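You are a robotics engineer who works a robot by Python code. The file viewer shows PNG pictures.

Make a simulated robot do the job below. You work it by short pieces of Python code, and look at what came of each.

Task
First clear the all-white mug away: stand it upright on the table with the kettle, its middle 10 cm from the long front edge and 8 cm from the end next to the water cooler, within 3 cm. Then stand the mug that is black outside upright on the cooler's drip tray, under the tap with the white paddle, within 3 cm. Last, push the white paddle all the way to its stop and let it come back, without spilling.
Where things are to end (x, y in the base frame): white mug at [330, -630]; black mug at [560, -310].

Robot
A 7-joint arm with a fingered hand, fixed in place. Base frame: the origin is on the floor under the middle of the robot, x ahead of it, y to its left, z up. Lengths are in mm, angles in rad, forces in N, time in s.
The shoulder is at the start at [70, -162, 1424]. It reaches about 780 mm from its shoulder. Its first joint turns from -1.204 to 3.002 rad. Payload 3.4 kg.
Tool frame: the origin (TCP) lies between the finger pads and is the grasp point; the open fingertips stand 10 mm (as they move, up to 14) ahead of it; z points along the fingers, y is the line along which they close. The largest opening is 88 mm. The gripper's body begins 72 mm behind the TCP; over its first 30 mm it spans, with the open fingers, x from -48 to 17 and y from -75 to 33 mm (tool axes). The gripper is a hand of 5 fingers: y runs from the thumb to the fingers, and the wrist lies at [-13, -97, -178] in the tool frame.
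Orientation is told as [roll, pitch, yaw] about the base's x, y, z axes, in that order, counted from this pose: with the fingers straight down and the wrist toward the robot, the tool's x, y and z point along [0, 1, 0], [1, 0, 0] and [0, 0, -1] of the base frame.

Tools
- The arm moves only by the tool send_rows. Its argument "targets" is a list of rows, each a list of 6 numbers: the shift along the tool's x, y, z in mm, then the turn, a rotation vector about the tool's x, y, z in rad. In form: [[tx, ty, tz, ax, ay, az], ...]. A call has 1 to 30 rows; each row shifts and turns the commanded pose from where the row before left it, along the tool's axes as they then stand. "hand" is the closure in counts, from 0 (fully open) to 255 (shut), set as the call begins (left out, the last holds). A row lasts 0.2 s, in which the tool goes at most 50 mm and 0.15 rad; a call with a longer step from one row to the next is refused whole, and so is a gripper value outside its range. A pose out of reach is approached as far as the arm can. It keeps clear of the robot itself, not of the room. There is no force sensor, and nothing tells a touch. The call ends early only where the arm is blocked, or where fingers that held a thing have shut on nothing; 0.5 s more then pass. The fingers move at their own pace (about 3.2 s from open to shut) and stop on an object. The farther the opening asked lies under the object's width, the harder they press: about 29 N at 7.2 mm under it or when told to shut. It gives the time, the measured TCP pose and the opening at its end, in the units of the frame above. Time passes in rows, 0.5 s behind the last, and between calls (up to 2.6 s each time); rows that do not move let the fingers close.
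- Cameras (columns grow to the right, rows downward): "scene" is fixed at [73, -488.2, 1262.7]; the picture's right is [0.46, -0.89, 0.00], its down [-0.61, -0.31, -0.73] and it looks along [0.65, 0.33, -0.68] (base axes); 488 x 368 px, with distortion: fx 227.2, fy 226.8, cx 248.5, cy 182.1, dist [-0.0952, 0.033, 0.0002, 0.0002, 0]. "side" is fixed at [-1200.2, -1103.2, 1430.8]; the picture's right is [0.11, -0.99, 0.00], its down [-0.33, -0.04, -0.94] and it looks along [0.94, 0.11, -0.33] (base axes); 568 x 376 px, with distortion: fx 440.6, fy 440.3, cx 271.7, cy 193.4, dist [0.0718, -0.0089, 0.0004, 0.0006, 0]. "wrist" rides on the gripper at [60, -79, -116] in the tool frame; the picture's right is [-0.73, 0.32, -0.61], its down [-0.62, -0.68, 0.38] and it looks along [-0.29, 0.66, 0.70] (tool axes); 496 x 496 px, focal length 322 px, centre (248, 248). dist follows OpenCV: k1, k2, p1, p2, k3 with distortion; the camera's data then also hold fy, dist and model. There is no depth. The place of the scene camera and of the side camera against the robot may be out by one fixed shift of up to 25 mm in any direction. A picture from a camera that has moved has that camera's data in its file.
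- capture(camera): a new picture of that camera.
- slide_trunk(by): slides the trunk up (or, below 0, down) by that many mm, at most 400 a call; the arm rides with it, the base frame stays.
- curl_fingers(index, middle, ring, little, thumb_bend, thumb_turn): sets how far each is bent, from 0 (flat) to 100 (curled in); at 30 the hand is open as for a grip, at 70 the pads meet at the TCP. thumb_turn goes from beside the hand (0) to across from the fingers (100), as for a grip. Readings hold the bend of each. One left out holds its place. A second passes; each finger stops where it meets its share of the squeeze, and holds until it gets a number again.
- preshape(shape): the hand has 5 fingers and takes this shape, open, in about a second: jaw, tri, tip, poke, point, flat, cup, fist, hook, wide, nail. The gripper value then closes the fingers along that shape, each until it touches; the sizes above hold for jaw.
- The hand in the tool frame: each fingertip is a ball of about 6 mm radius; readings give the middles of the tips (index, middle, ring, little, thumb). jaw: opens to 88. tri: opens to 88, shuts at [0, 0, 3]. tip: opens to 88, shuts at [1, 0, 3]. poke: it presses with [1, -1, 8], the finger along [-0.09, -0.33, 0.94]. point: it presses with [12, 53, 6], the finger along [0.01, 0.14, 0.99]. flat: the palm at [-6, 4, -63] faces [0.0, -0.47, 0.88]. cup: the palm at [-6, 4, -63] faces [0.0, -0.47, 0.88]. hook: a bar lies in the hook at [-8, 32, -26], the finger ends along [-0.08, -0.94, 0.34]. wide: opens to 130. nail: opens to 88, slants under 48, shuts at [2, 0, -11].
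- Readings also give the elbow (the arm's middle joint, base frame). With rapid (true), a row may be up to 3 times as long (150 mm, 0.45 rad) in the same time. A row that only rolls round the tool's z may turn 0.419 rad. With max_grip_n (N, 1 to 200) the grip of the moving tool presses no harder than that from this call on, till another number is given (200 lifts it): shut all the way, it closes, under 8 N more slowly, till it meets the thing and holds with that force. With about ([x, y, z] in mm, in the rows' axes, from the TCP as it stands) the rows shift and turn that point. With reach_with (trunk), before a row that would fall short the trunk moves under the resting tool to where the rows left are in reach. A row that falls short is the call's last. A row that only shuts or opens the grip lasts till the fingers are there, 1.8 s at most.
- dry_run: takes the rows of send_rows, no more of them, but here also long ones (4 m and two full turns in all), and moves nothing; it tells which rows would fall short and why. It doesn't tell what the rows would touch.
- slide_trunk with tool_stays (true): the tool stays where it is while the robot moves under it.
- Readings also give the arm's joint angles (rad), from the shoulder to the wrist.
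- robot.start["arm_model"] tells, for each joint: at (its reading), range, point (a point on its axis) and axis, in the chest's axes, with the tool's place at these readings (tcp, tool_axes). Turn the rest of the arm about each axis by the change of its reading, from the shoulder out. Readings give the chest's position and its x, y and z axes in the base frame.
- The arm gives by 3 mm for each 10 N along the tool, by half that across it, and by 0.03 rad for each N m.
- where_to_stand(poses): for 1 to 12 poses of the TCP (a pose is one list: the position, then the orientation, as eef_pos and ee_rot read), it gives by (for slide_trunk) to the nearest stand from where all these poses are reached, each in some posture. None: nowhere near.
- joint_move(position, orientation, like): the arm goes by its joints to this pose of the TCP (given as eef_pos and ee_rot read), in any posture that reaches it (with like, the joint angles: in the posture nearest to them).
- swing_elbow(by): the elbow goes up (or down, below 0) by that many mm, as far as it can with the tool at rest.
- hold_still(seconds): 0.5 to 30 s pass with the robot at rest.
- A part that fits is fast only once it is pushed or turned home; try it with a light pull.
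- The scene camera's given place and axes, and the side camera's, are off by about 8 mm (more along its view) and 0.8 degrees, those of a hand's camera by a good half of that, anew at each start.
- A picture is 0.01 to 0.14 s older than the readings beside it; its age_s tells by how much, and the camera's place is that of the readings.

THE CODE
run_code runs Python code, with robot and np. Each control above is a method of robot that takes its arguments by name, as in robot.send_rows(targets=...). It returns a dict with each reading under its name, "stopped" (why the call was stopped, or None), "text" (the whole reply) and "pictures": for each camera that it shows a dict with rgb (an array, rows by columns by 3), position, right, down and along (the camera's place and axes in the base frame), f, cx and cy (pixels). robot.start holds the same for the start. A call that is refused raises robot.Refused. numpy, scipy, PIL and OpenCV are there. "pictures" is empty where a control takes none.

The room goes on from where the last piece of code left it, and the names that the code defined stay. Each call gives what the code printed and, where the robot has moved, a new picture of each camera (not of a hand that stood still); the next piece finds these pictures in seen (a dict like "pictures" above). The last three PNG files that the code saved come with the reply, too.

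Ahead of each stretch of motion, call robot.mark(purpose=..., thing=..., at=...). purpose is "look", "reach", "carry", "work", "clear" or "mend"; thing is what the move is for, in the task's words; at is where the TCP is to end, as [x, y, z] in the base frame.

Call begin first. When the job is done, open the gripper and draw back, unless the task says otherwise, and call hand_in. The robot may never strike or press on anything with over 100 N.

Request:
begin()

```text
The code runs in /workdir/runs/start0.
time: 0.0
eef_pos: [305.4, -74.1, 1034.8]
ee_rot: [0.002, 0.001, 0.002]
gripper_width: 87.7
shape: jaw
bend: [30.0, 30.0, 30.0, 30.0, 30.0, 97.0]
fingertips: [[4.7, 49.3, 2.5], [-8.3, 49.4, 3.2], [-23.1, 50.3, 0.1], [-36.1, 47.3, -16.1], [0.3, -49.6, 1.2]]
joint angles: [-0.372, 0.113, -0.417, 2.396, -0.298, -1.41, 0.367]
elbow: [-18.8, -184.2, 1124.1]
trunk travel left (down, up): [-910.0, 30.0]
chest position: [-1.2, -1.7, 1423.0]
chest axes: [[1.0, 0.0, 0.0005], [0.0, 1.0, 0.0011], [-0.0005, -0.0011, 1.0]]
at 0 s; pictures: scene, wrist, side
```

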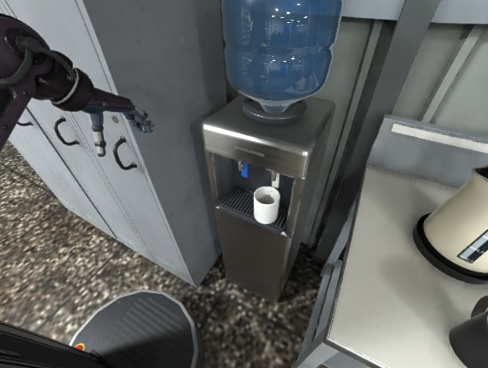

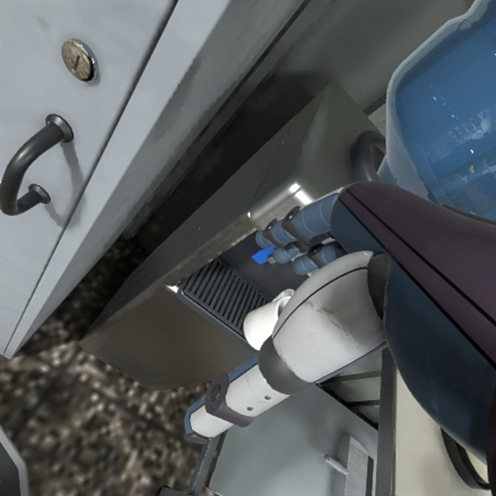

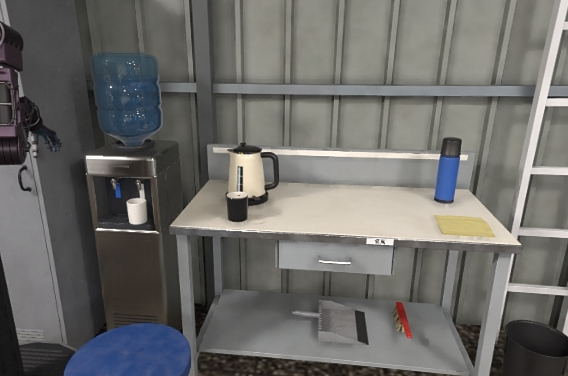

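```python
import numpy as np, cv2
from PIL import Image
S=robot.start
print(S.keys())
print(S['text'])
print(S['arm_model'])
P=S['pictures']
for k,v in P.items():
    print(k,{a:b for a,b in v.items() if a!='rgb'})
def crop(p,box,sc,name):
    im=Image.fromarray(np.asarray(p['rgb']).astype(np.uint8)).crop(box)
    im=im.resize((im.width*sc,im.height*sc),Image.BICUBIC); im.save(name)
crop(P['scene'],(190,110,330,250),7,'a.png')
crop(P['side'],(70,130,290,260),5,'b.png')
crop(P['wrist'],(150,180,350,380),5,'c.png')
```

```text
dict_keys(['stopped', 'text', 'time', 'eef_pos', 'ee_rot', 'gripper_width', 'shape', 'bend', 'fingertips', 'joint angles', 'elbow', 'trunk travel left (down, up)', 'chest position', 'chest axes', 'pictures', 'arm_model'])
time: 0.0
eef_pos: [305.4, -74.1, 1034.8]
ee_rot: [0.002, 0.001, 0.002]
gripper_width: 87.7
shape: jaw
bend: [30.0, 30.0, 30.0, 30.0, 30.0, 97.0]
fingertips: [[4.7, 49.3, 2.5], [-8.3, 49.4, 3.2], [-23.1, 50.3, 0.1], [-36.1, 47.3, -16.1], [0.3, -49.6, 1.2]]
joint angles: [-0.372, 0.113, -0.417, 2.396, -0.298, -1.41, 0.367]
elbow: [-18.8, -184.2, 1124.1]
trunk travel left (down, up): [-910.0, 30.0]
chest position: [-1.2, -1.7, 1423.0]
chest axes: [[1.0, 0.0, 0.0005], [0.0, 1.0, 0.0011], [-0.0005, -0.0011, 1.0]]
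{'at': [-0.3721, 0.11292, -0.41644, 2.39686, -0.29758, -1.4097, 0.36722], 'range': [[-1.15192, 2.96706], [-0.40143, 2.56563], [-2.56563, 2.56563], [0.03491, 2.51327], [-2.86234, 2.86234], [-1.41372, 1.41372], [-3.00197, 3.00197]], 'point': [[70.7, -93.6, 0.1], [70.7, -160.1, 0.1], [37.2, -170.7, -85.6], [-17.2, -183.8, -296.5], [62.8, -147.9, -286.7], [210.5, -84.7, -211.1], [243.6, -84.7, -255.0]], 'axis': [[0.0, -1.0, 0.0011], [-0.9314, 0.0004, 0.364], [-0.3616, -0.1137, -0.9254], [0.4143, -0.9087, -0.0502], [0.832, 0.3558, 0.4256], [0.2879, -0.9328, 0.217], [0.6015, -0.0001, -0.7988]], 'slides': [False, False, False, False, False, False, False], 'tcp': [307.3, -72.2, -389.0], 'tool_axes': [[-0.0013, 1.0, -0.0011], [1.0, 0.0013, -0.0003], [-0.0003, -0.0011, -1.0]]}
scene {'position': array([  73. , -488.2, 1262.7]), 'right': array([ 0.4573, -0.8893,  0.    ]), 'down': array([-0.6091, -0.3132, -0.7286]), 'along': array([ 0.648 ,  0.3332, -0.6849]), 'f': 227.2, 'cx': 248.5, 'cy': 182.1, 'fy': 226.8, 'dist': array([-0.0952,  0.033 ,  0.0002,  0.0002,  0.    ]), 'model': 'radial', 'age_s': 0.104}
wrist {'position': array([ 226.3,  -14.4, 1149.3]), 'right': array([ 0.323 , -0.7254,  0.6078]), 'down': array([-0.6805, -0.6243, -0.3835]), 'along': array([ 0.6577, -0.2897, -0.6953]), 'f': 322.0, 'cx': 248.0, 'cy': 248.0, 'age_s': 0.115}
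side {'position': array([-1200.2, -1103.2,  1430.8]), 'right': array([ 0.1125, -0.9937,  0.    ]), 'down': array([-0.3261, -0.0369, -0.9446]), 'along': array([ 0.9386,  0.1063, -0.3282]), 'f': 440.6, 'cx': 271.7, 'cy': 193.4, 'fy': 440.3, 'dist': array([ 0.0718, -0.0089,  0.0004,  0.0006,  0.    ]), 'model': 'radial', 'age_s': 0.105}
at 0 s; pictures: a.png, b.png, c.png
```

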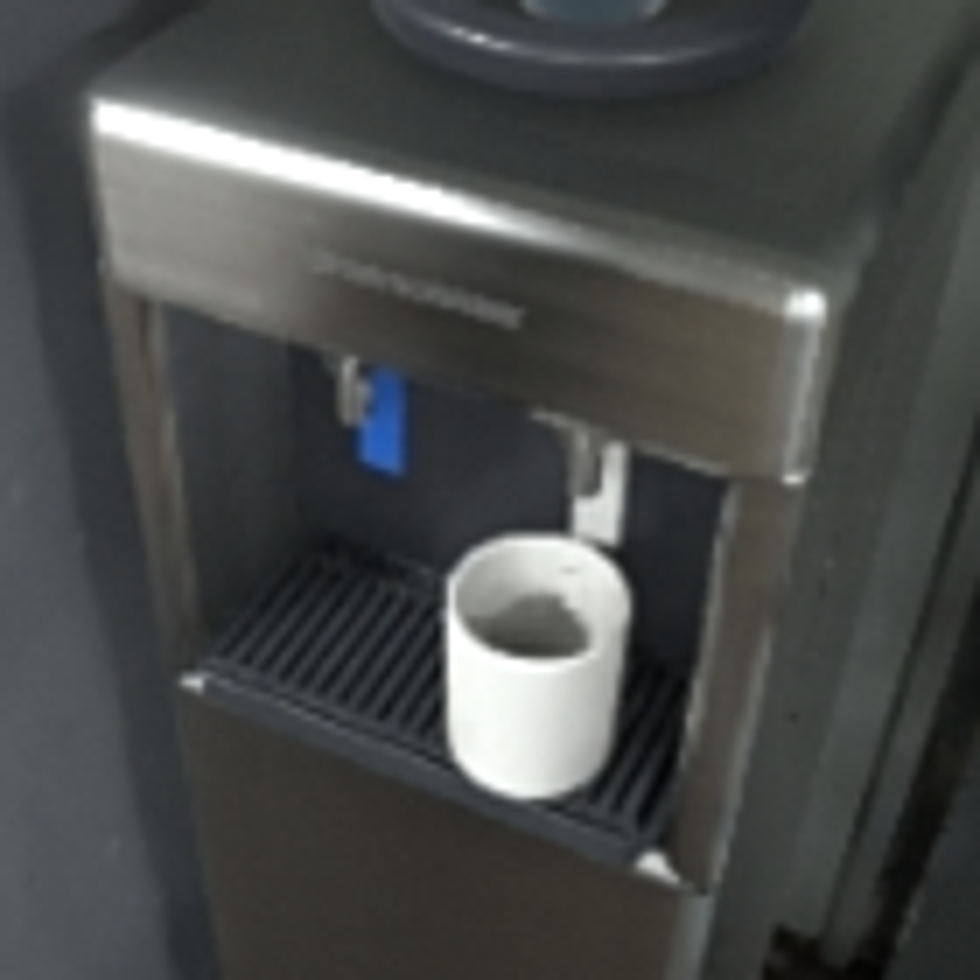

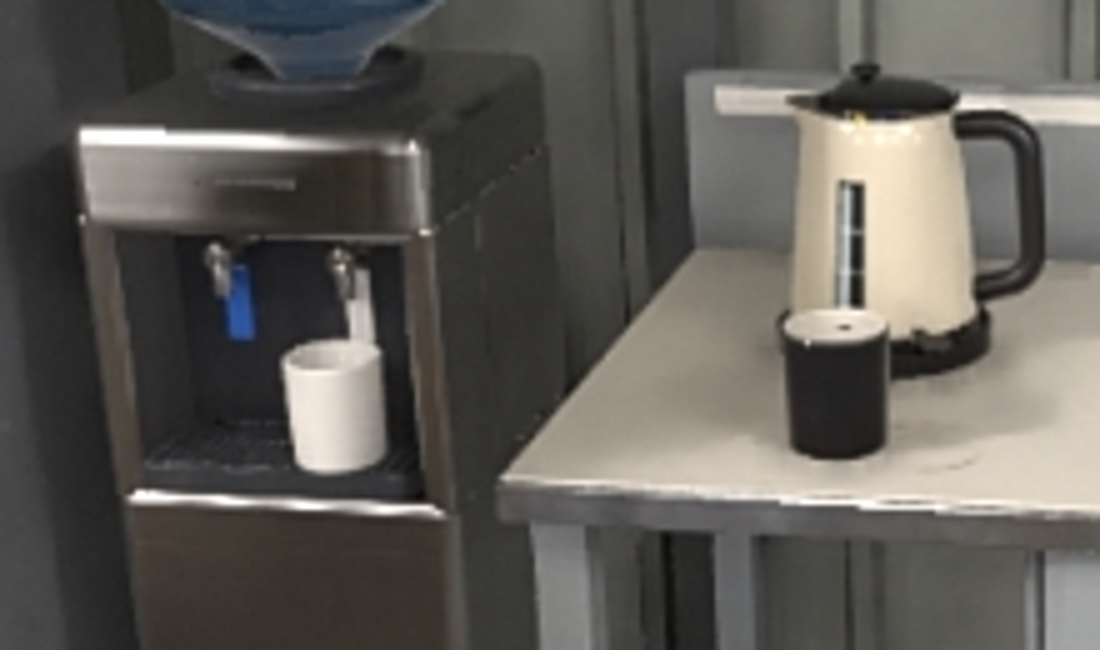

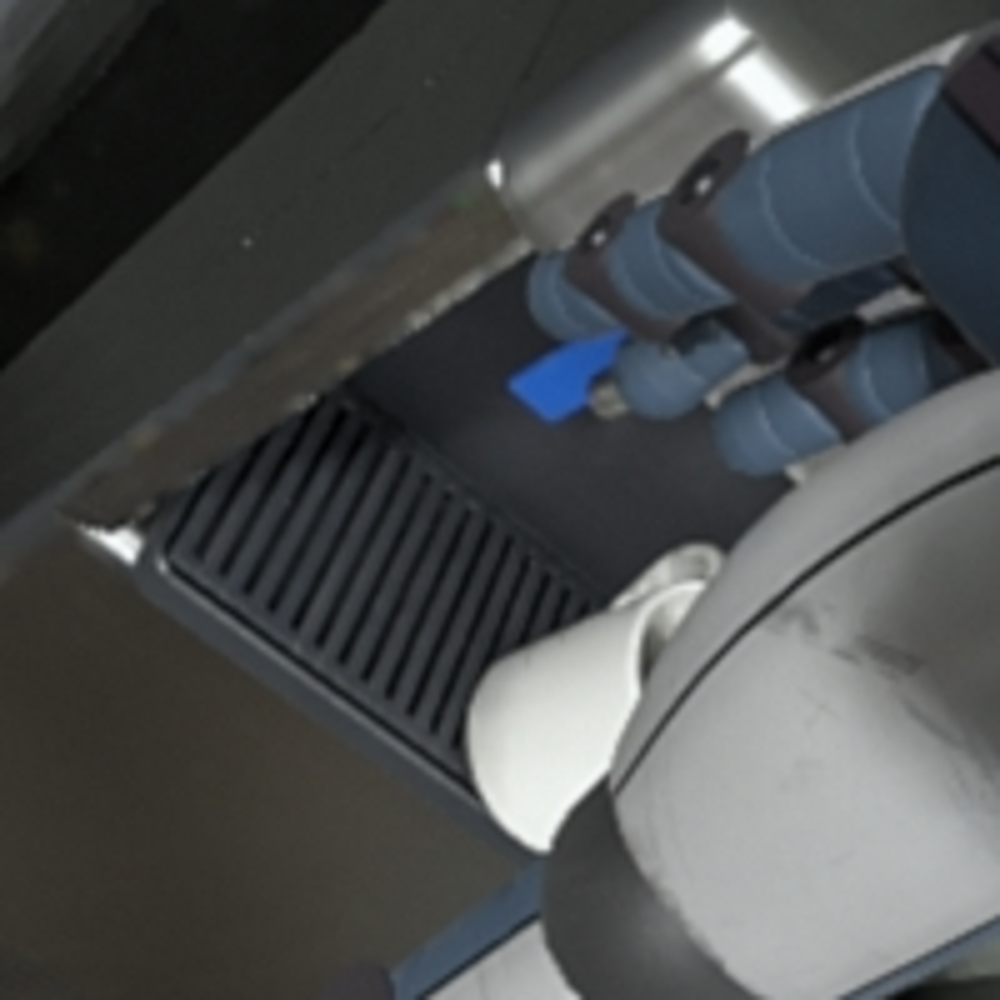

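```python
def crop(p,box,sc,name,grid=10,gamma=1.0):
    a=np.asarray(p['rgb']).astype(np.float32)/255
    a=(a**gamma*255).astype(np.uint8)
    im=Image.fromarray(a).crop(box)
    im=np.array(im.resize((im.width*sc,im.height*sc),Image.BICUBIC))
    if grid:
        for x in range((box[0]//grid+1)*grid,box[2],grid):
            X=int((x-box[0]+.5)*sc); cv2.line(im,(X,0),(X,8),(255,255,0),1); cv2.putText(im,str(x),(X-12,20),0,0.38,(255,255,0),1)
        for y in range((box[1]//grid+1)*grid,box[3],grid):
            Y=int((y-box[1]+.5)*sc); cv2.line(im,(0,Y),(8,Y),(255,255,0),1); cv2.putText(im,str(y),(10,Y+4),0,0.38,(255,255,0),1)
    if name: Image.fromarray(im).save(name)
    return im
crop(P['scene'],(300,130,488,368),4,'a.png',20,0.7)
crop(P['side'],(200,170,280,240),12,'b.png',10,0.6)
crop(P['scene'],(0,0,200,200),5,'c.png',20,0.7)
```

```text
at 0 s; pictures: a.png, b.png, c.png
```

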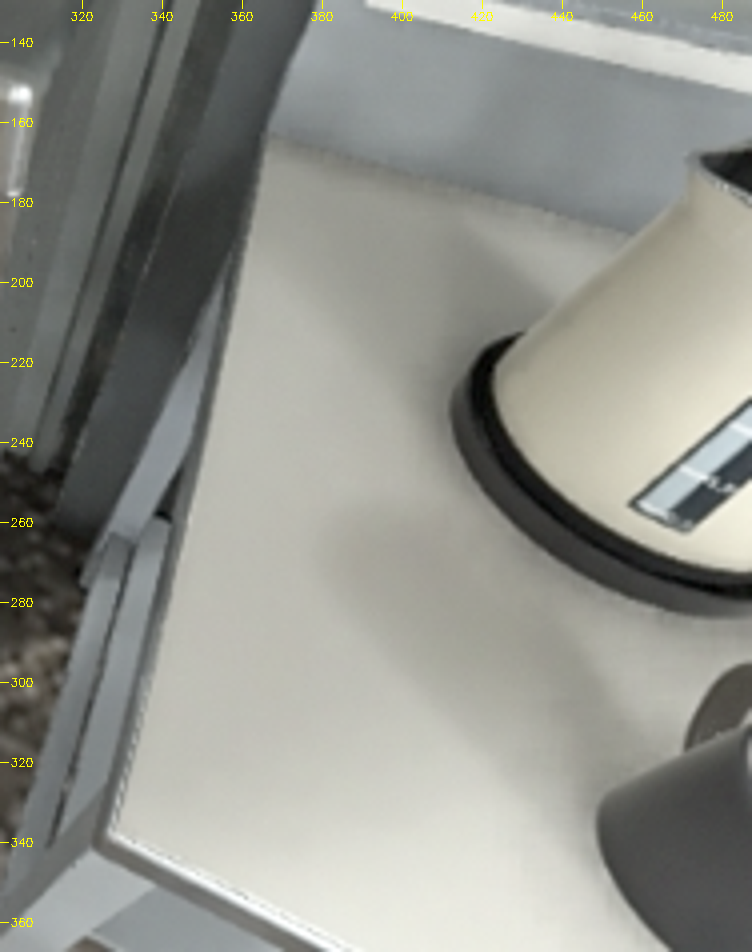

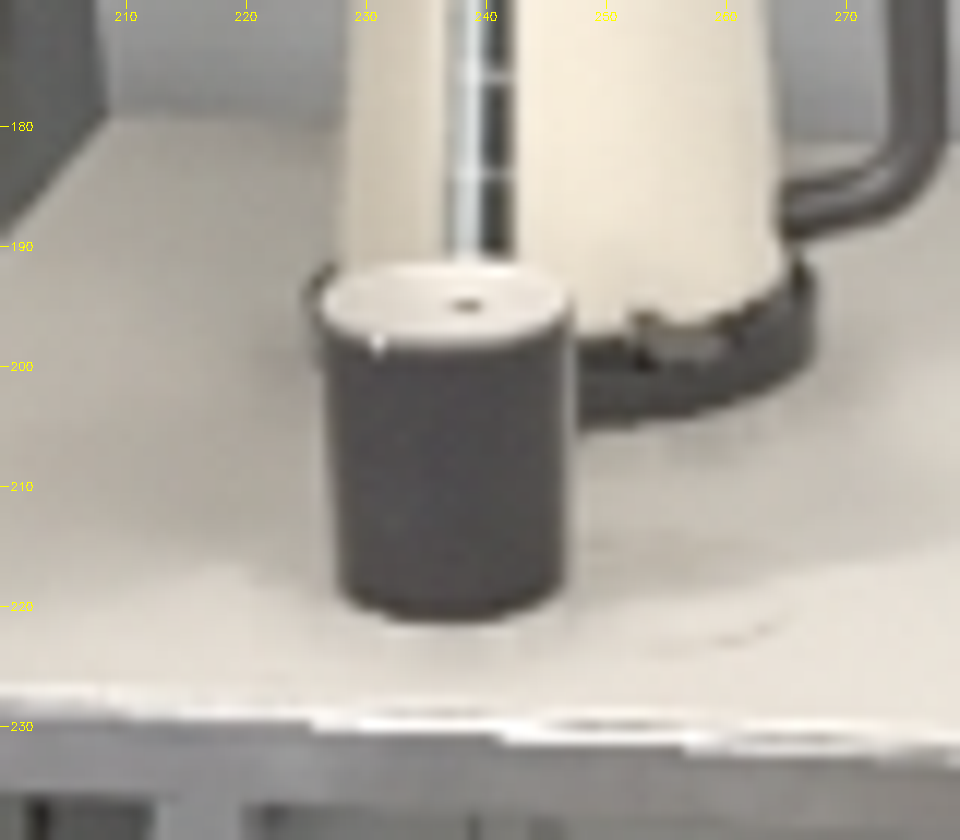

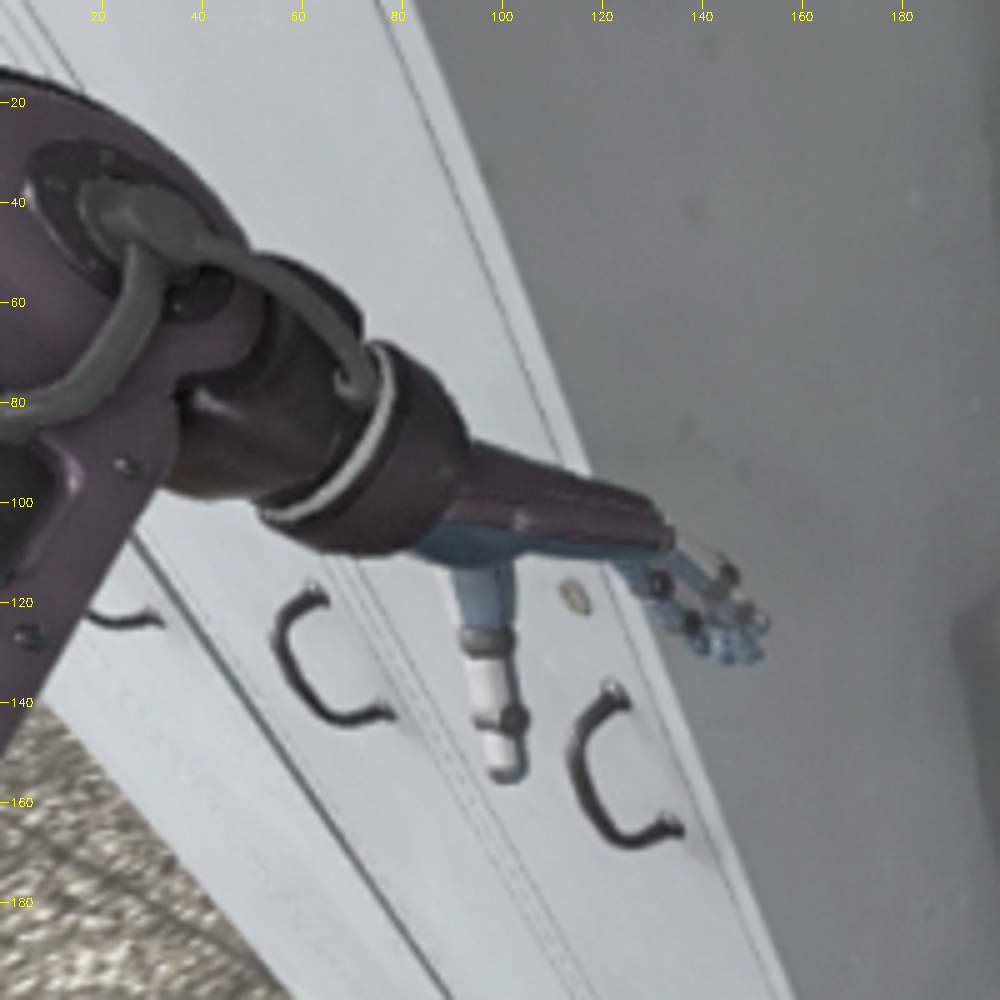

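```python
from scipy.spatial.transform import Rotation as Rot
from scipy.optimize import least_squares
def KD(p):
    K=np.array([[p['f'],0,p['cx']],[0,p.get('fy',p['f']),p['cy']],[0,0,1.]])
    return K,np.array(p.get('dist',np.zeros(5)),float)
def Rc(p):
    R=np.array([p['right'],p['down'],p['along']],float)
    u,s,vt=np.linalg.svd(R); return u@vt
def proj(p,X):
    X=np.atleast_2d(np.array(X,float)); K,D=KD(p)
    Xc=(X-p['position'])@Rc(p).T
    return cv2.projectPoints(Xc.reshape(-1,1,3),np.zeros(3),np.zeros(3),K,D)[0].reshape(-1,2)
def ray(p,uv):
    K,D=KD(p)
    n=cv2.undistortPointsIter(np.array(uv,float).reshape(1,1,2),K,D,None,None,(3,100,1e-9)).ravel()
    d=Rc(p).T@np.array([n[0],n[1],1]); return d/np.linalg.norm(d)
def tri(*obs):
    A=np.zeros((3,3));b=np.zeros(3)
    for p,uv in obs:
        d=ray(p,uv);M=np.eye(3)-np.outer(d,d);A+=M;b+=M@p['position']
    X=np.linalg.solve(A,b)
    return X.round(1),[ (proj(p,X)[0]-uv).round(1).tolist() for p,uv in obs]
def onplane(p,uv,z,ax=2):
    d=ray(p,uv);return (p['position']+d*(z-p['position'][ax])/d[ax]).round(1)
R0=np.array([[0,1,0],[1,0,0],[0,0,-1.]]).T
def Rof(rpy): return Rot.from_euler('xyz',rpy).as_matrix()@R0
def rpyof(R): return Rot.from_matrix(R@R0.T).as_euler('xyz')
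tips=np.array(S['fingertips'])@Rof(S['ee_rot']).T+S['eef_pos']
for k in P: print(k,proj(P[k],tips).round(1).tolist())
crop(P['scene'],(195,115,315,245),8,'a.png',10,0.7)
crop(P['side'],(75,140,195,245),9,'b.png',10,0.7)
crop(P['side'],(0,80,100,180),9,'c.png',10,0.7)
```

```text
scene [[136.4, 120.2], [140.7, 121.7], [145.5, 121.6], [146.6, 116.5], [98.2, 143.0]]
wrist [[266.0, 233.5], [281.2, 248.2], [302.7, 260.8], [338.5, 268.6], [199.6, 417.0]]
side [[47.0, 149.0], [50.4, 149.3], [54.2, 148.5], [56.3, 144.6], [31.6, 155.0]]
at 0 s; pictures: a.png, b.png, c.png
```

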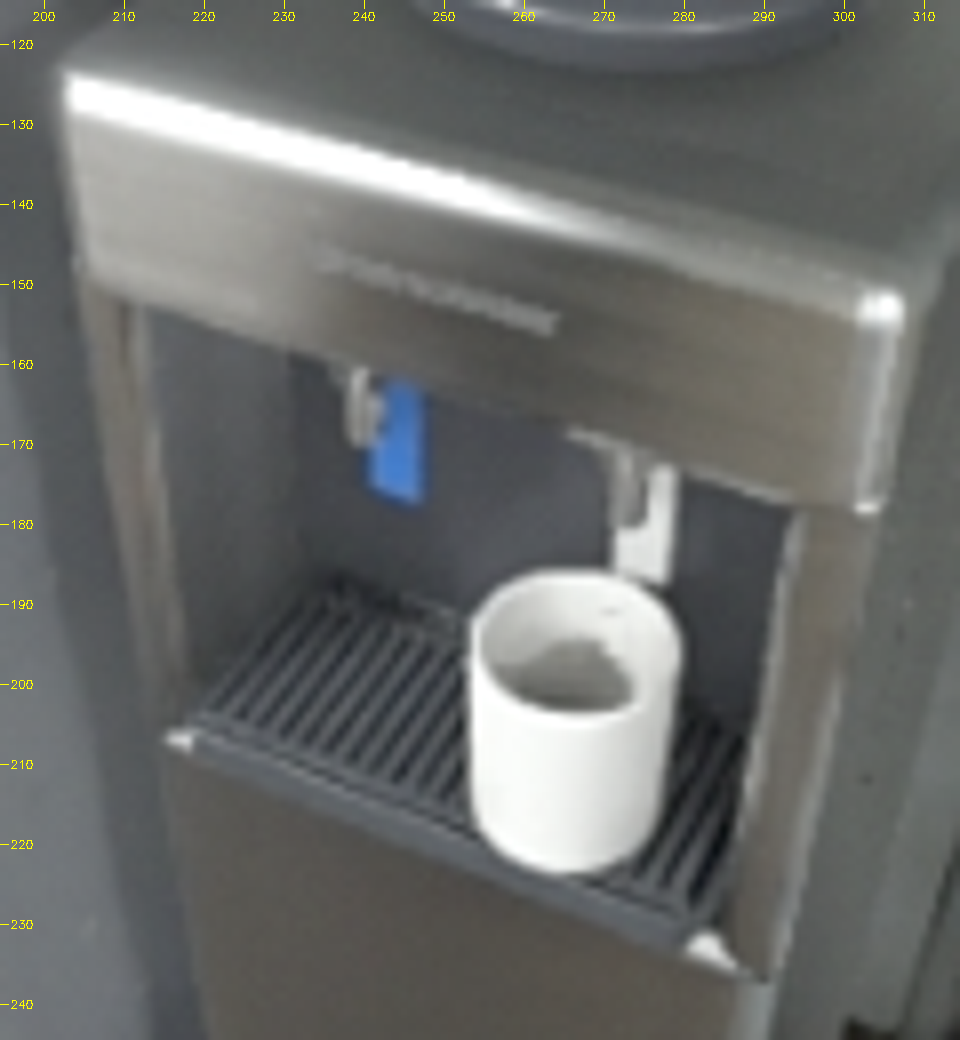

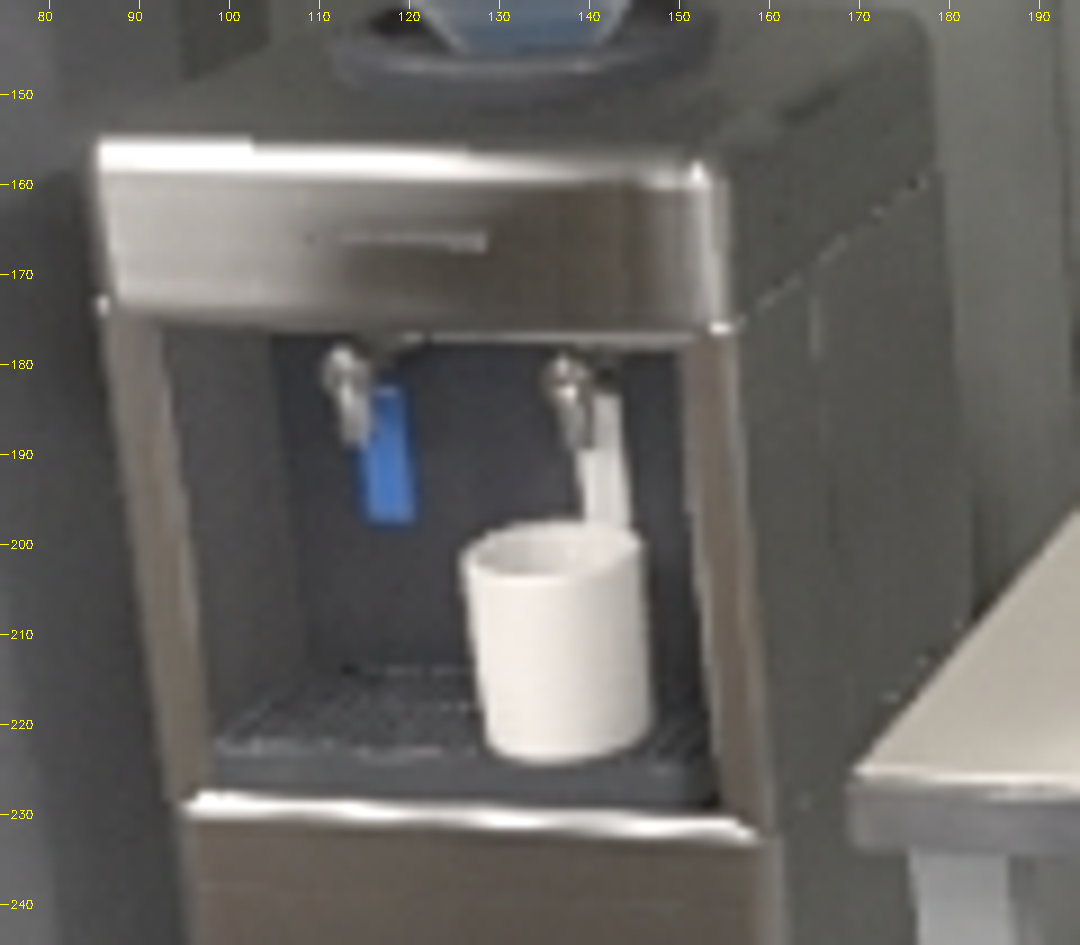

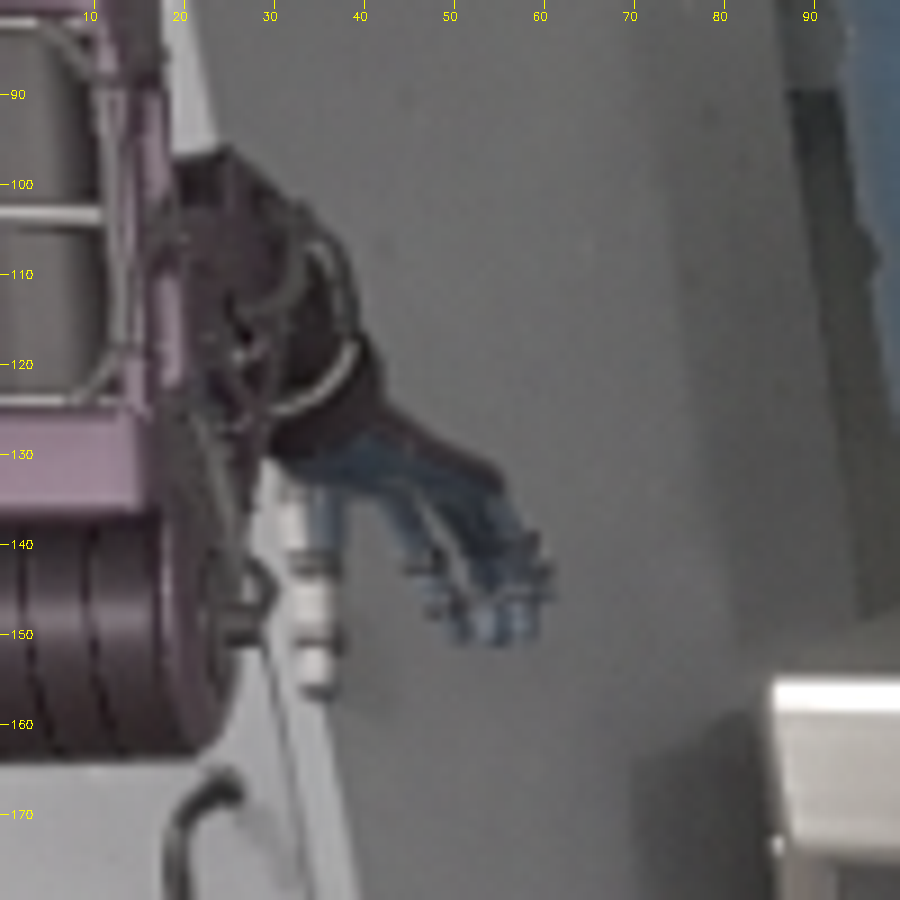

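```python
im=crop(P['wrist'],(160,190,340,450),4,None,20,0.7)
for t in tips:
    uv=proj(P['wrist'],t)[0]; r=6*322/((t-P['wrist']['position'])@P['wrist']['along'])
    cv2.circle(im,(int((uv[0]-160+.5)*4),int((uv[1]-190+.5)*4)),int(r*4),(255,0,0),1)
Image.fromarray(im).save('a.png')
crop(P['side'],(150,130,568,376),3,'b.png',20,0.8)
crop(P['wrist'],(0,0,260,400),3,'c.png',20,0.7)
sc,sd,w0=P['scene'],P['side'],P['wrist']
print(tri((sc,(241.0,176.1)),(sd,(115.4,197.5)),(w0,(251.1,256.3))))
print(tri((sc,(247.2,177.5)),(sd,(120.6,197.5)),(w0,(259.5,264.1))))
print(tri((sc,(272.9,180.1)),(sd,(139.2,189.4))))
print(tri((sc,(325.8,338.3)),(sd,(169.1,225.3))))
print(tri((sc,(366.5,162.5)),(sd,(208.5,179.3))))
```

```text
(array([ 585.3, -194.8,  752.3]), [[-0.3, -3.3], [0.1, 1.5], [0.1, 3.4]])
(array([ 587.3, -217.3,  751.8]), [[-0.4, -3.0], [-0.1, 1.7], [1.0, 2.7]])
(array([ 530.7, -332.5,  821.2]), [[0.3, -0.0], [-0.2, 0.1]])
(array([ 215.6, -569.9,  799.1]), [[0.7, -0.1], [-0.3, 0.1]])
(array([ 781.5, -572.6,  797.9]), [[-0.0, 0.0], [0.0, -0.0]])
at 0 s; pictures: a.png, b.png, c.png
```

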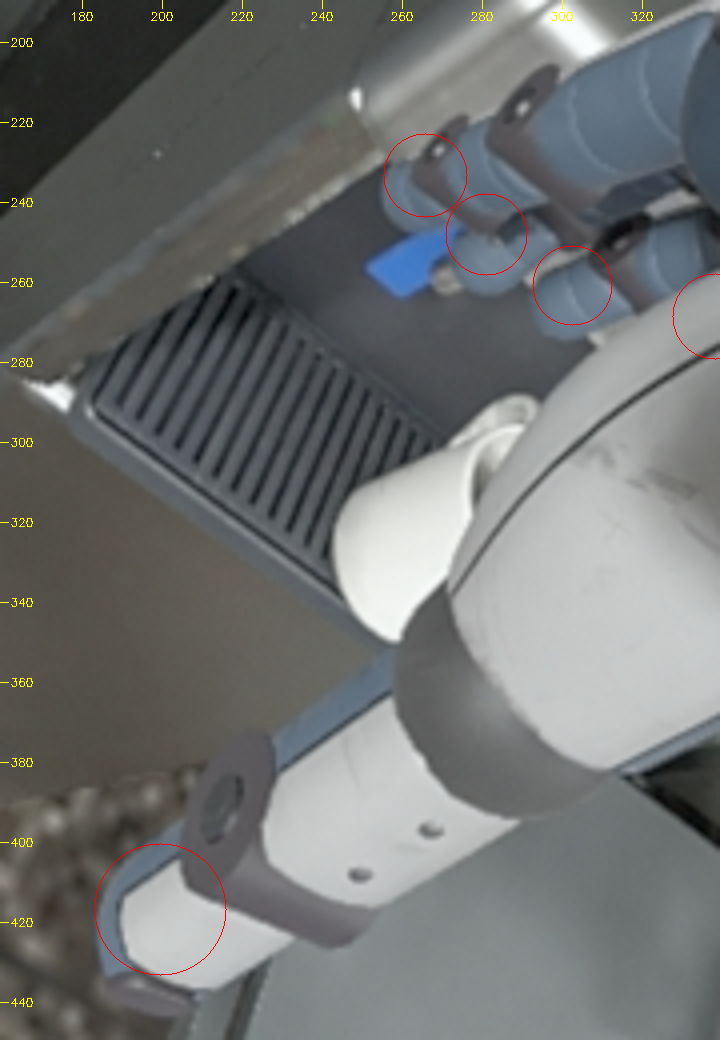

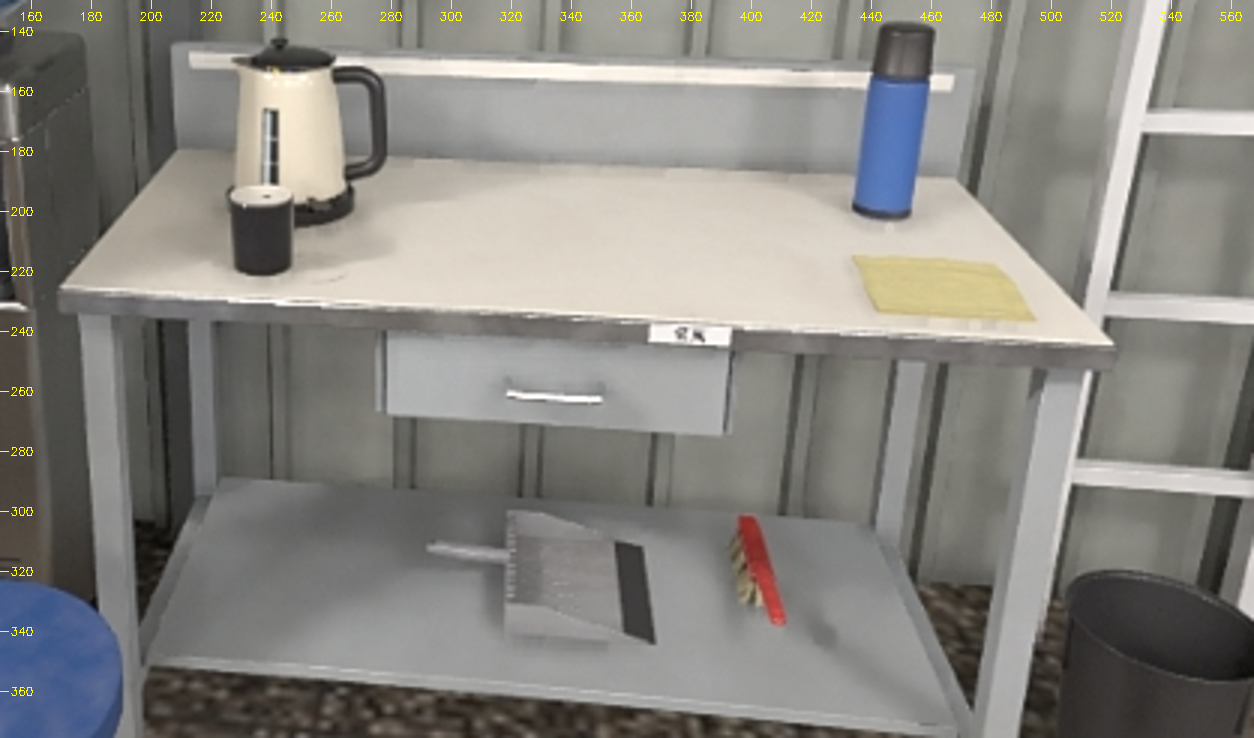

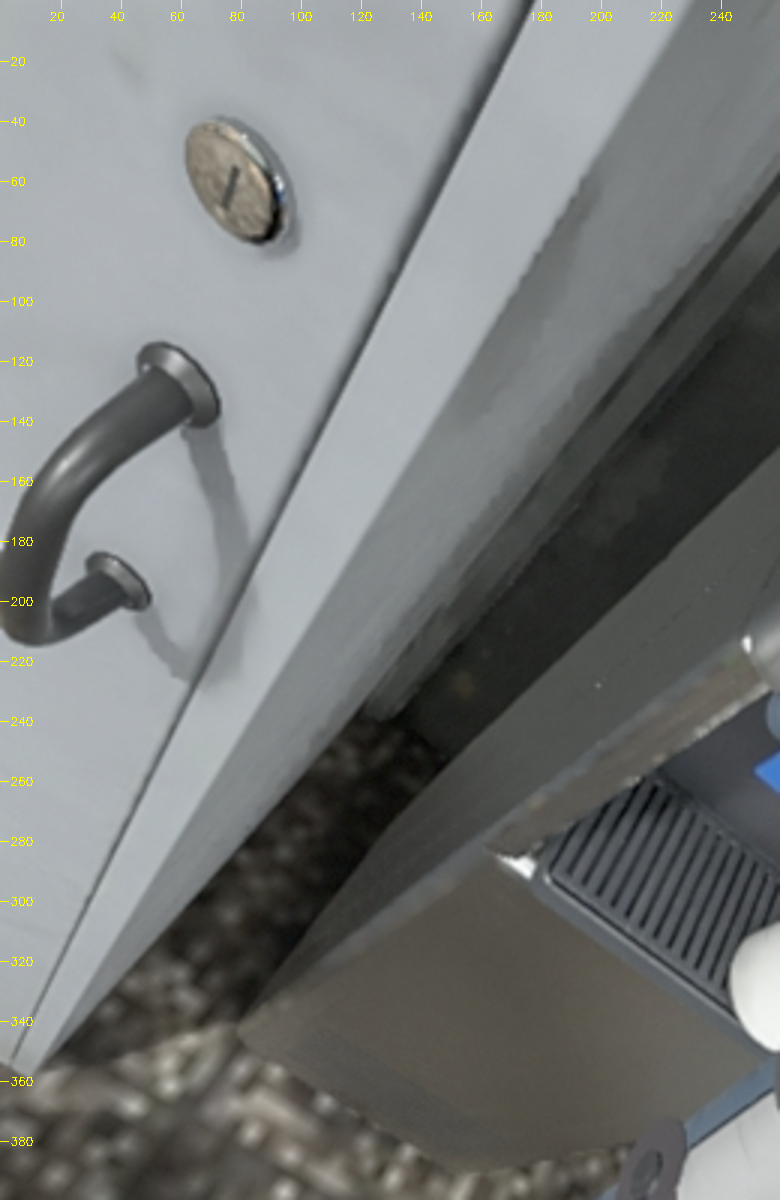

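```python
def adj(p,dt,dr):
    q=dict(p); R=Rc(p); R2=Rot.from_rotvec(dr).as_matrix()@R
    q['position']=p['position']+dt; q['right'],q['down'],q['along']=R2; return q
CAL=np.zeros(21)
def cam(name,p,c=None):
    c=CAL if c is None else c
    if name=='scene': return adj(p,c[0:3]+c[3:6],c[6:9])
    if name=='side': return adj(p,c[0:3]+c[9:12],c[12:15])
    return adj(p,Rc(p).T@c[15:18],c[18:21])
PICS={'sc':('scene',sc),'sd':('side',sd),'w0':('wrist',w0)}
known=[('sc',tips[4],(100.6,152.0),1),('sc',tips[0],(139.8,128.8),1),('sc',tips[1],(144.5,130),1),('sc',tips[2],(149.7,129.7),1),
('sd',tips[4],(34.8,155.5),.7),('sd',tips[0],(50.4,149.8),.7),('sd',tips[1],(54.2,150),.7),('sd',tips[2],(57.8,149.5),.7),
('w0',tips[0],(265.5,237.5),2),('w0',tips[1],(281.5,253),2),('w0',tips[2],(302.5,264.5),2),('w0',tips[4],(199.6,423),3)]
feats={'bpl':[('sc',(241.0,176.1)),('sd',(115.4,197.5)),('w0',(251.1,256.3))],
'bpr':[('sc',(247.2,177.5)),('sd',(120.6,197.5)),('w0',(259.5,264.1))],
'wsp':[('sc',(272.9,179.3)),('sd',(139.2,189.0))],
'bsp':[('sc',(239.7,169.3)),('sd',(114.1,188.6)),('w0',(269.5,259.5))],
'tfl':[('sc',(325.8,338.3)),('sd',(169.1,225.3))],
'tbl':[('sc',(366.5,162.5)),('sd',(208.5,179.3))],
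'tfr':[('sd',(520.5,244.5))],'tbr':[('sd',(468.5,189.2))],
'lock':[('sc',(114.5,118.9)),('w0',(76.3,61.3))],
'h1':[('sc',(122.5,138.5)),('w0',(58.8,127.8)),('sd',(24.6,167.6))],
'h2':[('sc',(133.5,164.5)),('w0',(39.2,193.2))],
'lf':[('sc',(197,287)),('w0',(9.5,357.5))],
}
def extra(X):
    return [(X['tfl'][2]-X['tbl'][2]),(X['tfl'][2]-X['tfr'][2]),(X['tfl'][2]-X['tbr'][2]),(X['tfl'][0]-X['tfr'][0])/3,(X['tbl'][0]-X['tbr'][0])/3,(X['tfl'][1]-X['tbl'][1])/3,(X['tfr'][1]-X['tbr'][1])/3,
      X['lf'][2]/10,X['bpl'][2]-X['bpr'][2],X['wsp'][2]-X['bsp'][2],X['h1'][0]-X['h2'][0],X['h1'][1]-X['h2'][1],(X['tfl'][0]-230)/5,(X['tfl'][1]+550)/5,(X['wsp'][0]-560)/6,(X['wsp'][1]+310)/4]
def BA(verbose=True):
    global CAL
    names=list(feats)
    x0=[CAL]
    for n in names:
        ob=[(cam(*PICS[k]),np.array(uv)) for k,uv in feats[n]]
        x0.append(tri(*ob)[0] if len(ob)>1 else onplane(ob[0][0],ob[0][1],810))
    x0=np.concatenate(x0)
    sig=np.array([14]*3+[6]*3+[.01]*3+[6]*3+[.01]*3+[3]*3+[.006]*3)
    def res(x,pr=False):
        c=x[:21];C={k:cam(*v,c) for k,v in PICS.items()}
        X={n:x[21+3*i:24+3*i] for i,n in enumerate(names)}
        r=list(c/sig)
        for k,Xk,uv,s in known:
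            e=(proj(C[k],Xk)[0]-uv); r+=list(e/s)
            if pr: print('known',k,e.round(1))
        for n in names:
            es=[proj(C[k],X[n])[0]-uv for k,uv in feats[n]]
            for e in es: r+=list(e/0.7)
            if pr: print(n,X[n].round(1),[e.round(1).tolist() for e in es])
        return np.array(r+extra(X))
    s=least_squares(res,x0,x_scale=np.concatenate([sig,np.ones(len(x0)-21)*10]),loss='soft_l1',f_scale=2)
    CAL=s.x[:21]; res(s.x,verbose); print(CAL.round(3))
    return {n:s.x[21+3*i:24+3*i] for i,n in enumerate(names)}
XX=BA()
```

```text
known sc [0.4 0.5]
known sc [-0.1 -0.7]
known sc [-0.4 -0.3]
known sc [-0.8  0. ]
known sd [0.3 0.4]
known sd [ 0.1 -0. ]
known sd [-0.3  0.1]
known sd [-0.1 -0.1]
known w0 [0.4 0.1]
known w0 [-0.5 -0.8]
known w0 [-0.   0.3]
known w0 [ 0.3 -0.8]
bpl [ 581.3 -184.8  765.3] [[0.2, -0.5], [0.3, -0.0], [-0.4, 0.2]]
bpr [ 581.7 -206.4  765.2] [[-0.2, 0.0], [-0.2, 0.2], [0.3, -0.1]]
wsp [ 560.5 -306.   815.7] [[0.3, 0.1], [-0.0, 0.4]]
bsp [ 556.5 -194.1  815.5] [[-0.1, -0.1], [-0.2, 0.1], [0.2, 0.0]]
tfl [ 231.3 -551.1  799.2] [[0.1, -0.0], [-0.3, 0.1]]
tbl [ 802.5 -551.3  799.2] [[-0.2, 0.4], [0.1, -0.4]]
tfr [  231.8 -1744.1   799.1] [[0.3, -0.1]]
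tbr [  801.9 -1746.    799.2] [[-0.4, -0.0]]
lock [ 385.7   69.9 1007.3] [[-0.2, 0.5], [0.1, -0.1]]
h1 [386.3  68.6 950.4] [[0.3, 0.0], [-0.0, 0.1], [0.1, -0.6]]
h2 [386.4  68.2 861.7] [[0.3, -0.4], [-0.2, 0.0]]
lf [ 3.968e+02  1.840e+01 -2.000e-01] [[-0.2, 0.2], [0.1, -0.1]]
[ 1.1404e+01  1.4107e+01  5.6680e+00  1.8160e+00  2.6100e+00  1.3830e+00
 -3.0000e-03  5.0000e-03  1.0000e-03  1.4400e-01 -2.3600e-01 -3.5400e-01
  0.0000e+00  2.0000e-03  6.0000e-03 -1.0700e-01 -2.2650e+00 -7.9500e-01
 -0.0000e+00 -1.0000e-03  0.0000e+00]
at 0 s; pictures: none, as the robot has not moved
```

```python
np.set_printoptions(suppress=True,precision=3)
C={k:cam(*v) for k,v in PICS.items()}
def circ(x,y,z,r,n=120):
    t=np.linspace(0,2*np.pi,n,endpoint=False); return np.c_[x+r*np.cos(t),y+r*np.sin(t),np.full(n,z)]
def sdist(poly,pts): return np.array([cv2.pointPolygonTest((poly*100).astype(np.float32),(float(u*100),float(v*100)),True)/100 for u,v in pts])
def hull(c,m):
    x,y,z0,z1,r=m
    pts=proj(c,np.r_[circ(x,y,z0+1,r-3),circ(x,y,z0+5,r),circ(x,y,z1-1,r)])
    return cv2.convexHull(pts.astype(np.float32)).reshape(-1,2)
def un(pts,o,s): return np.array(pts,float)/s+np.array(o)-.5
wm_obs=[('sc',un([(470,640),(470,720),(472,800),(500,850),(565,872),(630,848),(662,790),(673,710),(682,645),(650,590),(575,568),(505,587)],(195,115),8)),
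('sd',un([(463,560),(472,640),(484,730),(550,763),(620,750),(651,705),(647,620),(642,545),(550,522),(490,535)],(75,140),9)),
('w0',un([(336,530),(355,490),(400,468),(445,448),(342,590),(365,625),(390,640)],(160,190),4))]
wm_rim=[('sc',un([(490,682),(530,706),(580,713),(630,702)],(195,115),8)),('sd',un([(500,578),(560,581)],(75,140),9))]
def fitmug(obs,rim,m0,pri=None):
    def res(m):
        r=[sdist(hull(C[k],m),pts) for k,pts in obs]
        r+=[sdist(proj(C[k],circ(m[0],m[1],m[3],m[4]-4)),pts)*.5 for k,pts in rim]
        if pri: r.append(pri(m))
        return np.concatenate(r)
    s=least_squares(res,m0,diff_step=1e-3*np.array([.3,.3,.3,.3,5])); print(s.x.round(1),s.fun.round(1)); return s.x
WM=fitmug(wm_obs,wm_rim,[550,-310,680,770,38])
bm_obs=[('sd',un([(320,305),(326,420),(336,580),(375,612),(450,624),(530,612),(566,575),(572,450),(572,305),(445,261)],(200,170),12)),
('sc',un([(597,825),(615,790),(680,757),(740,728),(610,870),(640,915),(668,948)],(300,130),4))]
bm_rim=[('sd',un([(400,338),(450,341),(520,334)],(200,170),12))]
BM=fitmug(bm_obs,bm_rim,[330,-780,800,890,38])
BM=fitmug(bm_obs,bm_rim,[330,-780,800,890,38],lambda m:[m[2]-799.5])
for n,a,b in [('alcove TR',(795,505),(680,345)),('alcove TL',(140,305),(160,325)),('alcove BR',(725,950),(720,815)),('alcove BL',(192,735),(212,795)),('headTR',(880,305),(700,172)),('headBR',(868,507),(720,328)),('trayFL',(200,715),(218,745)),('trayBL',(335,580),(345,668))]:
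    print(n,tri((C['sc'],un(a,(195,115),8)),(C['sd'],un(b,(75,140),9))))
print('trayFL',tri((C['sc'],un((200,715),(195,115),8)),(C['w0'],un((92,408),(160,190),4))))
print('white paddle', onplane(C['sc'],(278.0,187.8),765.3), onplane(C['sc'],un((613,575),(195,115),8),765.3))
print('kettle',[onplane(C['sc'],un(a,(300,130),4),800) for a in [(450,420),(500,515),(600,585),(720,617)]])
```

```text
[ 529.7 -300.1  679.6  776.3   39.5] [-0.1  0.1  0.5  0.2  0.1  0.7  0.1  0.  -0.2 -0.5 -0.2  0.  -0.3 -0.2
  0.  -0.3 -0.2  0.3 -0.1 -0.3 -0.  -0.1  0.1  0.2  0.3 -0.1 -0.2 -0.3
  0.2 -0.5 -0.3 -0.1 -0.  -0.4 -0.6]
[ 326.8 -784.9  803.2  895.    38. ] [-0.6 -0.4 -0.4 -0.6 -0.7 -0.7  0.3  0.4  0.2 -0.2  0.3  1.4 -0.1 -1.3
  0.3  0.5 -0.1 -0.1 -0.1 -0.2]
[ 328.5 -785.   800.   894.6   36.8] [-1.1 -0.8 -0.5 -0.2 -0.2 -0.2  0.5  0.1 -0.  -0.3  0.7  1.5 -0.1 -1.3
  0.5  0.4 -0.4 -0.2 -0.2 -0.3  0.5]
alcove TR (array([ 520.9, -375.4,  883.2]), [[0.2, -0.1], [-0.1, 0.1]])
alcove TL (array([ 513. , -129.1,  885.3]), [[-0.0, -0.0], [0.0, 0.0]])
alcove BR (array([ 513.1, -379.8,  648. ]), [[-0.4, 0.0], [0.3, -0.1]])
alcove BL (array([ 514.2, -123.3,  644.2]), [[-0.2, -0.0], [0.2, 0.0]])
headTR (array([ 522.9, -390.4,  965.9]), [[0.8, -0.3], [-0.4, 0.2]])
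headBR (array([ 517.7, -397.8,  893.9]), [[-0.2, 0.1], [0.1, -0.1]])
trayFL (array([ 503.6, -136.7,  675.8]), [[-0.5, -0.1], [0.4, 0.0]])
trayBL (array([ 603.5, -150.2,  677. ]), [[0.2, 0.0], [-0.1, -0.0]])
trayFL (array([ 503.6, -137.5,  673.6]), [[-0.3, 0.4], [0.7, -0.7]])
white paddle [ 583.6 -316.6  765.3] [ 579.6 -294.6  765.3]
kettle [array([ 548.5, -693. ,  800. ]), array([ 488.9, -719.7,  800. ]), array([ 466.4, -768.7,  800. ]), array([ 475.2, -824.5,  800. ])]
at 0 s; pictures: none, as the robot has not moved
```

```python
from scipy.spatial.transform import Slerp
from scipy.interpolate import CubicSpline, PchipInterpolator
def Rside(h,p=10,roll=0):
    B=np.array([[0,0,1],[0,-1,0],[1,0,0.]]).T
    return Rot.from_euler('ZYX',[h,p,roll],degrees=True).as_matrix()@B
def pose(p,R): return list(map(float,p))+list(map(float,rpyof(R)))
A=pose([538,-300,745],Rside(0));B=pose([337,-633,865],Rside(-20));Cc=pose([336,-788,865],Rside(-18));D=pose([555,-306,745],Rside(0))
pre=pose([440,-300,755],Rside(0)); preB=pose([250,-600,880],Rside(-20)); preC=pose([250,-760,875],Rside(-18))
print(robot.where_to_stand(poses=[pre,A,B,preB,preC,Cc,D])['text'])
AM=S['arm_model']
def fk(q,chest):
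    T=np.eye(4);pts=[]
    for i in range(7):
        a=np.array(AM['axis'][i]);a/=np.linalg.norm(a);p=np.array(AM['point'][i])
        pts.append(T[:3,:3]@p+T[:3,3]+chest)
        R=Rot.from_rotvec(a*(q[i]-AM['at'][i])).as_matrix();M=np.eye(4);M[:3,:3]=R;M[:3,3]=p-R@p;T=T@M
    return T[:3,:3]@AM['tcp']+T[:3,3]+chest,T[:3,:3]@np.array(AM['tool_axes']).T,np.array(pts)
rg=np.array(AM['range'])
def ik(ps,chest,q0):
    p=np.array(ps[:3]);R=Rof(ps[3:])
    def res(q):
        a,b,_=fk(q,chest);return np.r_[a-p,300*Rot.from_matrix(b@R.T).as_rotvec(),(q-q0)*2]
    s=least_squares(res,np.clip(q0,rg[:,0]+1e-3,rg[:,1]-1e-3),bounds=(rg[:,0],rg[:,1]));return s.x,np.linalg.norm(s.fun[:6])
for dz in(-290,-340):
    q=np.array(AM['at']);ch=np.array(S['chest position'])+[0,0,dz];print(dz)
    for ps in [pre,A,pre,B,preB,preC,Cc,D]:
        q,e=ik(ps,ch,q);pts=fk(q,ch)[2];print(q.round(2),round(e,1),pts[3].round(),pts[5].round())
```

```text
by: -500.0
-290
[-0.13 -0.4   0.61  1.75  0.29  0.02  0.93] 0.0 [ 56. -57. 842.] [ 263. -203.  774.]
[ 0.19 -0.35  0.71  1.41  0.23  0.1   0.84] 0.0 [148. -73. 846.] [ 361. -203.  763.]
[-0.13 -0.4   0.61  1.75  0.3   0.02  0.92] 0.0 [ 55. -57. 841.] [ 263. -203.  773.]
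[ 0.05  0.19  1.14  1.67  0.35 -0.45  1.17] 0.0 [  95. -247.  836.] [ 203. -481.  883.]
[-0.21  0.09  1.23  1.93  0.51 -0.52  1.21] 0.0 [  15. -215.  832.] [ 116. -448.  898.]
[-0.15  0.6   1.26  1.13  1.23 -0.39  0.54] 0.1 [  43. -359.  895.] [ 111. -613.  894.]
[ 0.24  0.75  1.19  0.7   1.42 -0.33  0.04] 0.1 [ 128. -393.  934.] [ 197. -641.  884.]
[ 0.34 -0.4   0.92  1.34  2.25 -0.16 -1.33] 0.4 [184. -62. 862.] [ 378. -210.  764.]
-340
[-0.16 -0.4   0.54  1.96 -0.38 -0.17  1.6 ] 0.2 [ 47. -55. 793.] [ 263. -203.  774.]
[ 0.19 -0.4   0.67  1.63 -0.57 -0.1   1.61] 0.1 [145. -58. 801.] [ 361. -203.  763.]
[-0.17 -0.39  0.53  1.96 -0.44 -0.18  1.66] 0.0 [ 45. -57. 792.] [ 263. -203.  773.]
[-0.17  0.36  0.96  1.8   0.02 -0.58  1.81] 0.0 [  37. -294.  804.] [ 203. -481.  883.]
[-0.46  0.25  1.1   2.06  0.18 -0.6   1.83] 0.0 [ -49. -263.  815.] [ 116. -448.  898.]
[-0.61  0.77  1.01  1.29  0.45 -0.17  1.93] 0.1 [ -35. -395.  908.] [ 111. -613.  893.]
[-0.2   0.93  0.73  0.94  0.39 -0.11  1.88] 0.0 [  57. -421.  913.] [ 197. -641.  883.]
[ 0.26 -0.4   0.74  1.56 -0.31 -0.07  1.31] 0.1 [166. -60. 806.] [ 378. -209.  763.]
at 0 s; pictures: scene, wrist, side
```

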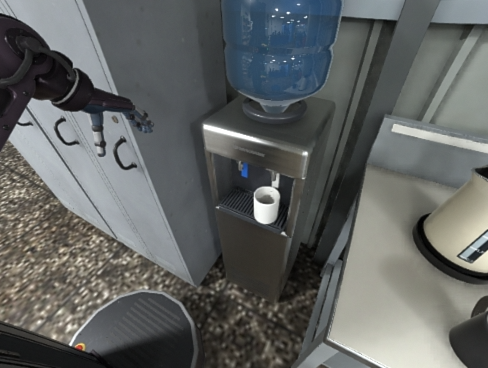

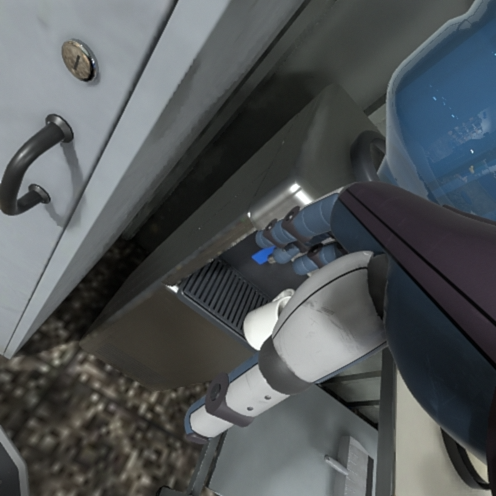

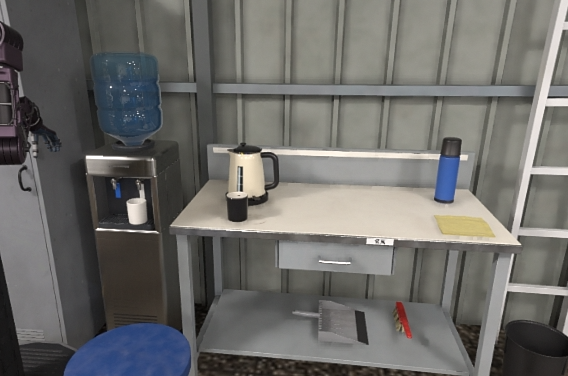

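```python
for n,ps in dict(pre=pre,A=A,B=B,preB=preB,preC=preC,C=Cc,D=D).items():
    print(n,robot.where_to_stand(poses=[ps])['text'])
for h in(-10,-20,-25,-30):
  for p in (5,10,15):
    print(h,p,robot.where_to_stand(poses=[pose([336,-788,865],Rside(h,p))])['text'])
```

```text
pre by: -300.0
A by: -400.0
B by: -300.0
preB by: -200.0
preC by: -500.0
C by: -500.0
D by: -400.0
-10 5 by: -500.0
-10 10 by: -500.0
-10 15 by: -500.0
-20 5 by: -500.0
-20 10 by: -500.0
-20 15 by: -500.0
-25 5 by: -500.0
-25 10 by: -500.0
-25 15 by: -500.0
-30 5 by: -500.0
-30 10 by: -500.0
-30 15 by: -500.0
at 0 s; pictures: scene, wrist, side
```

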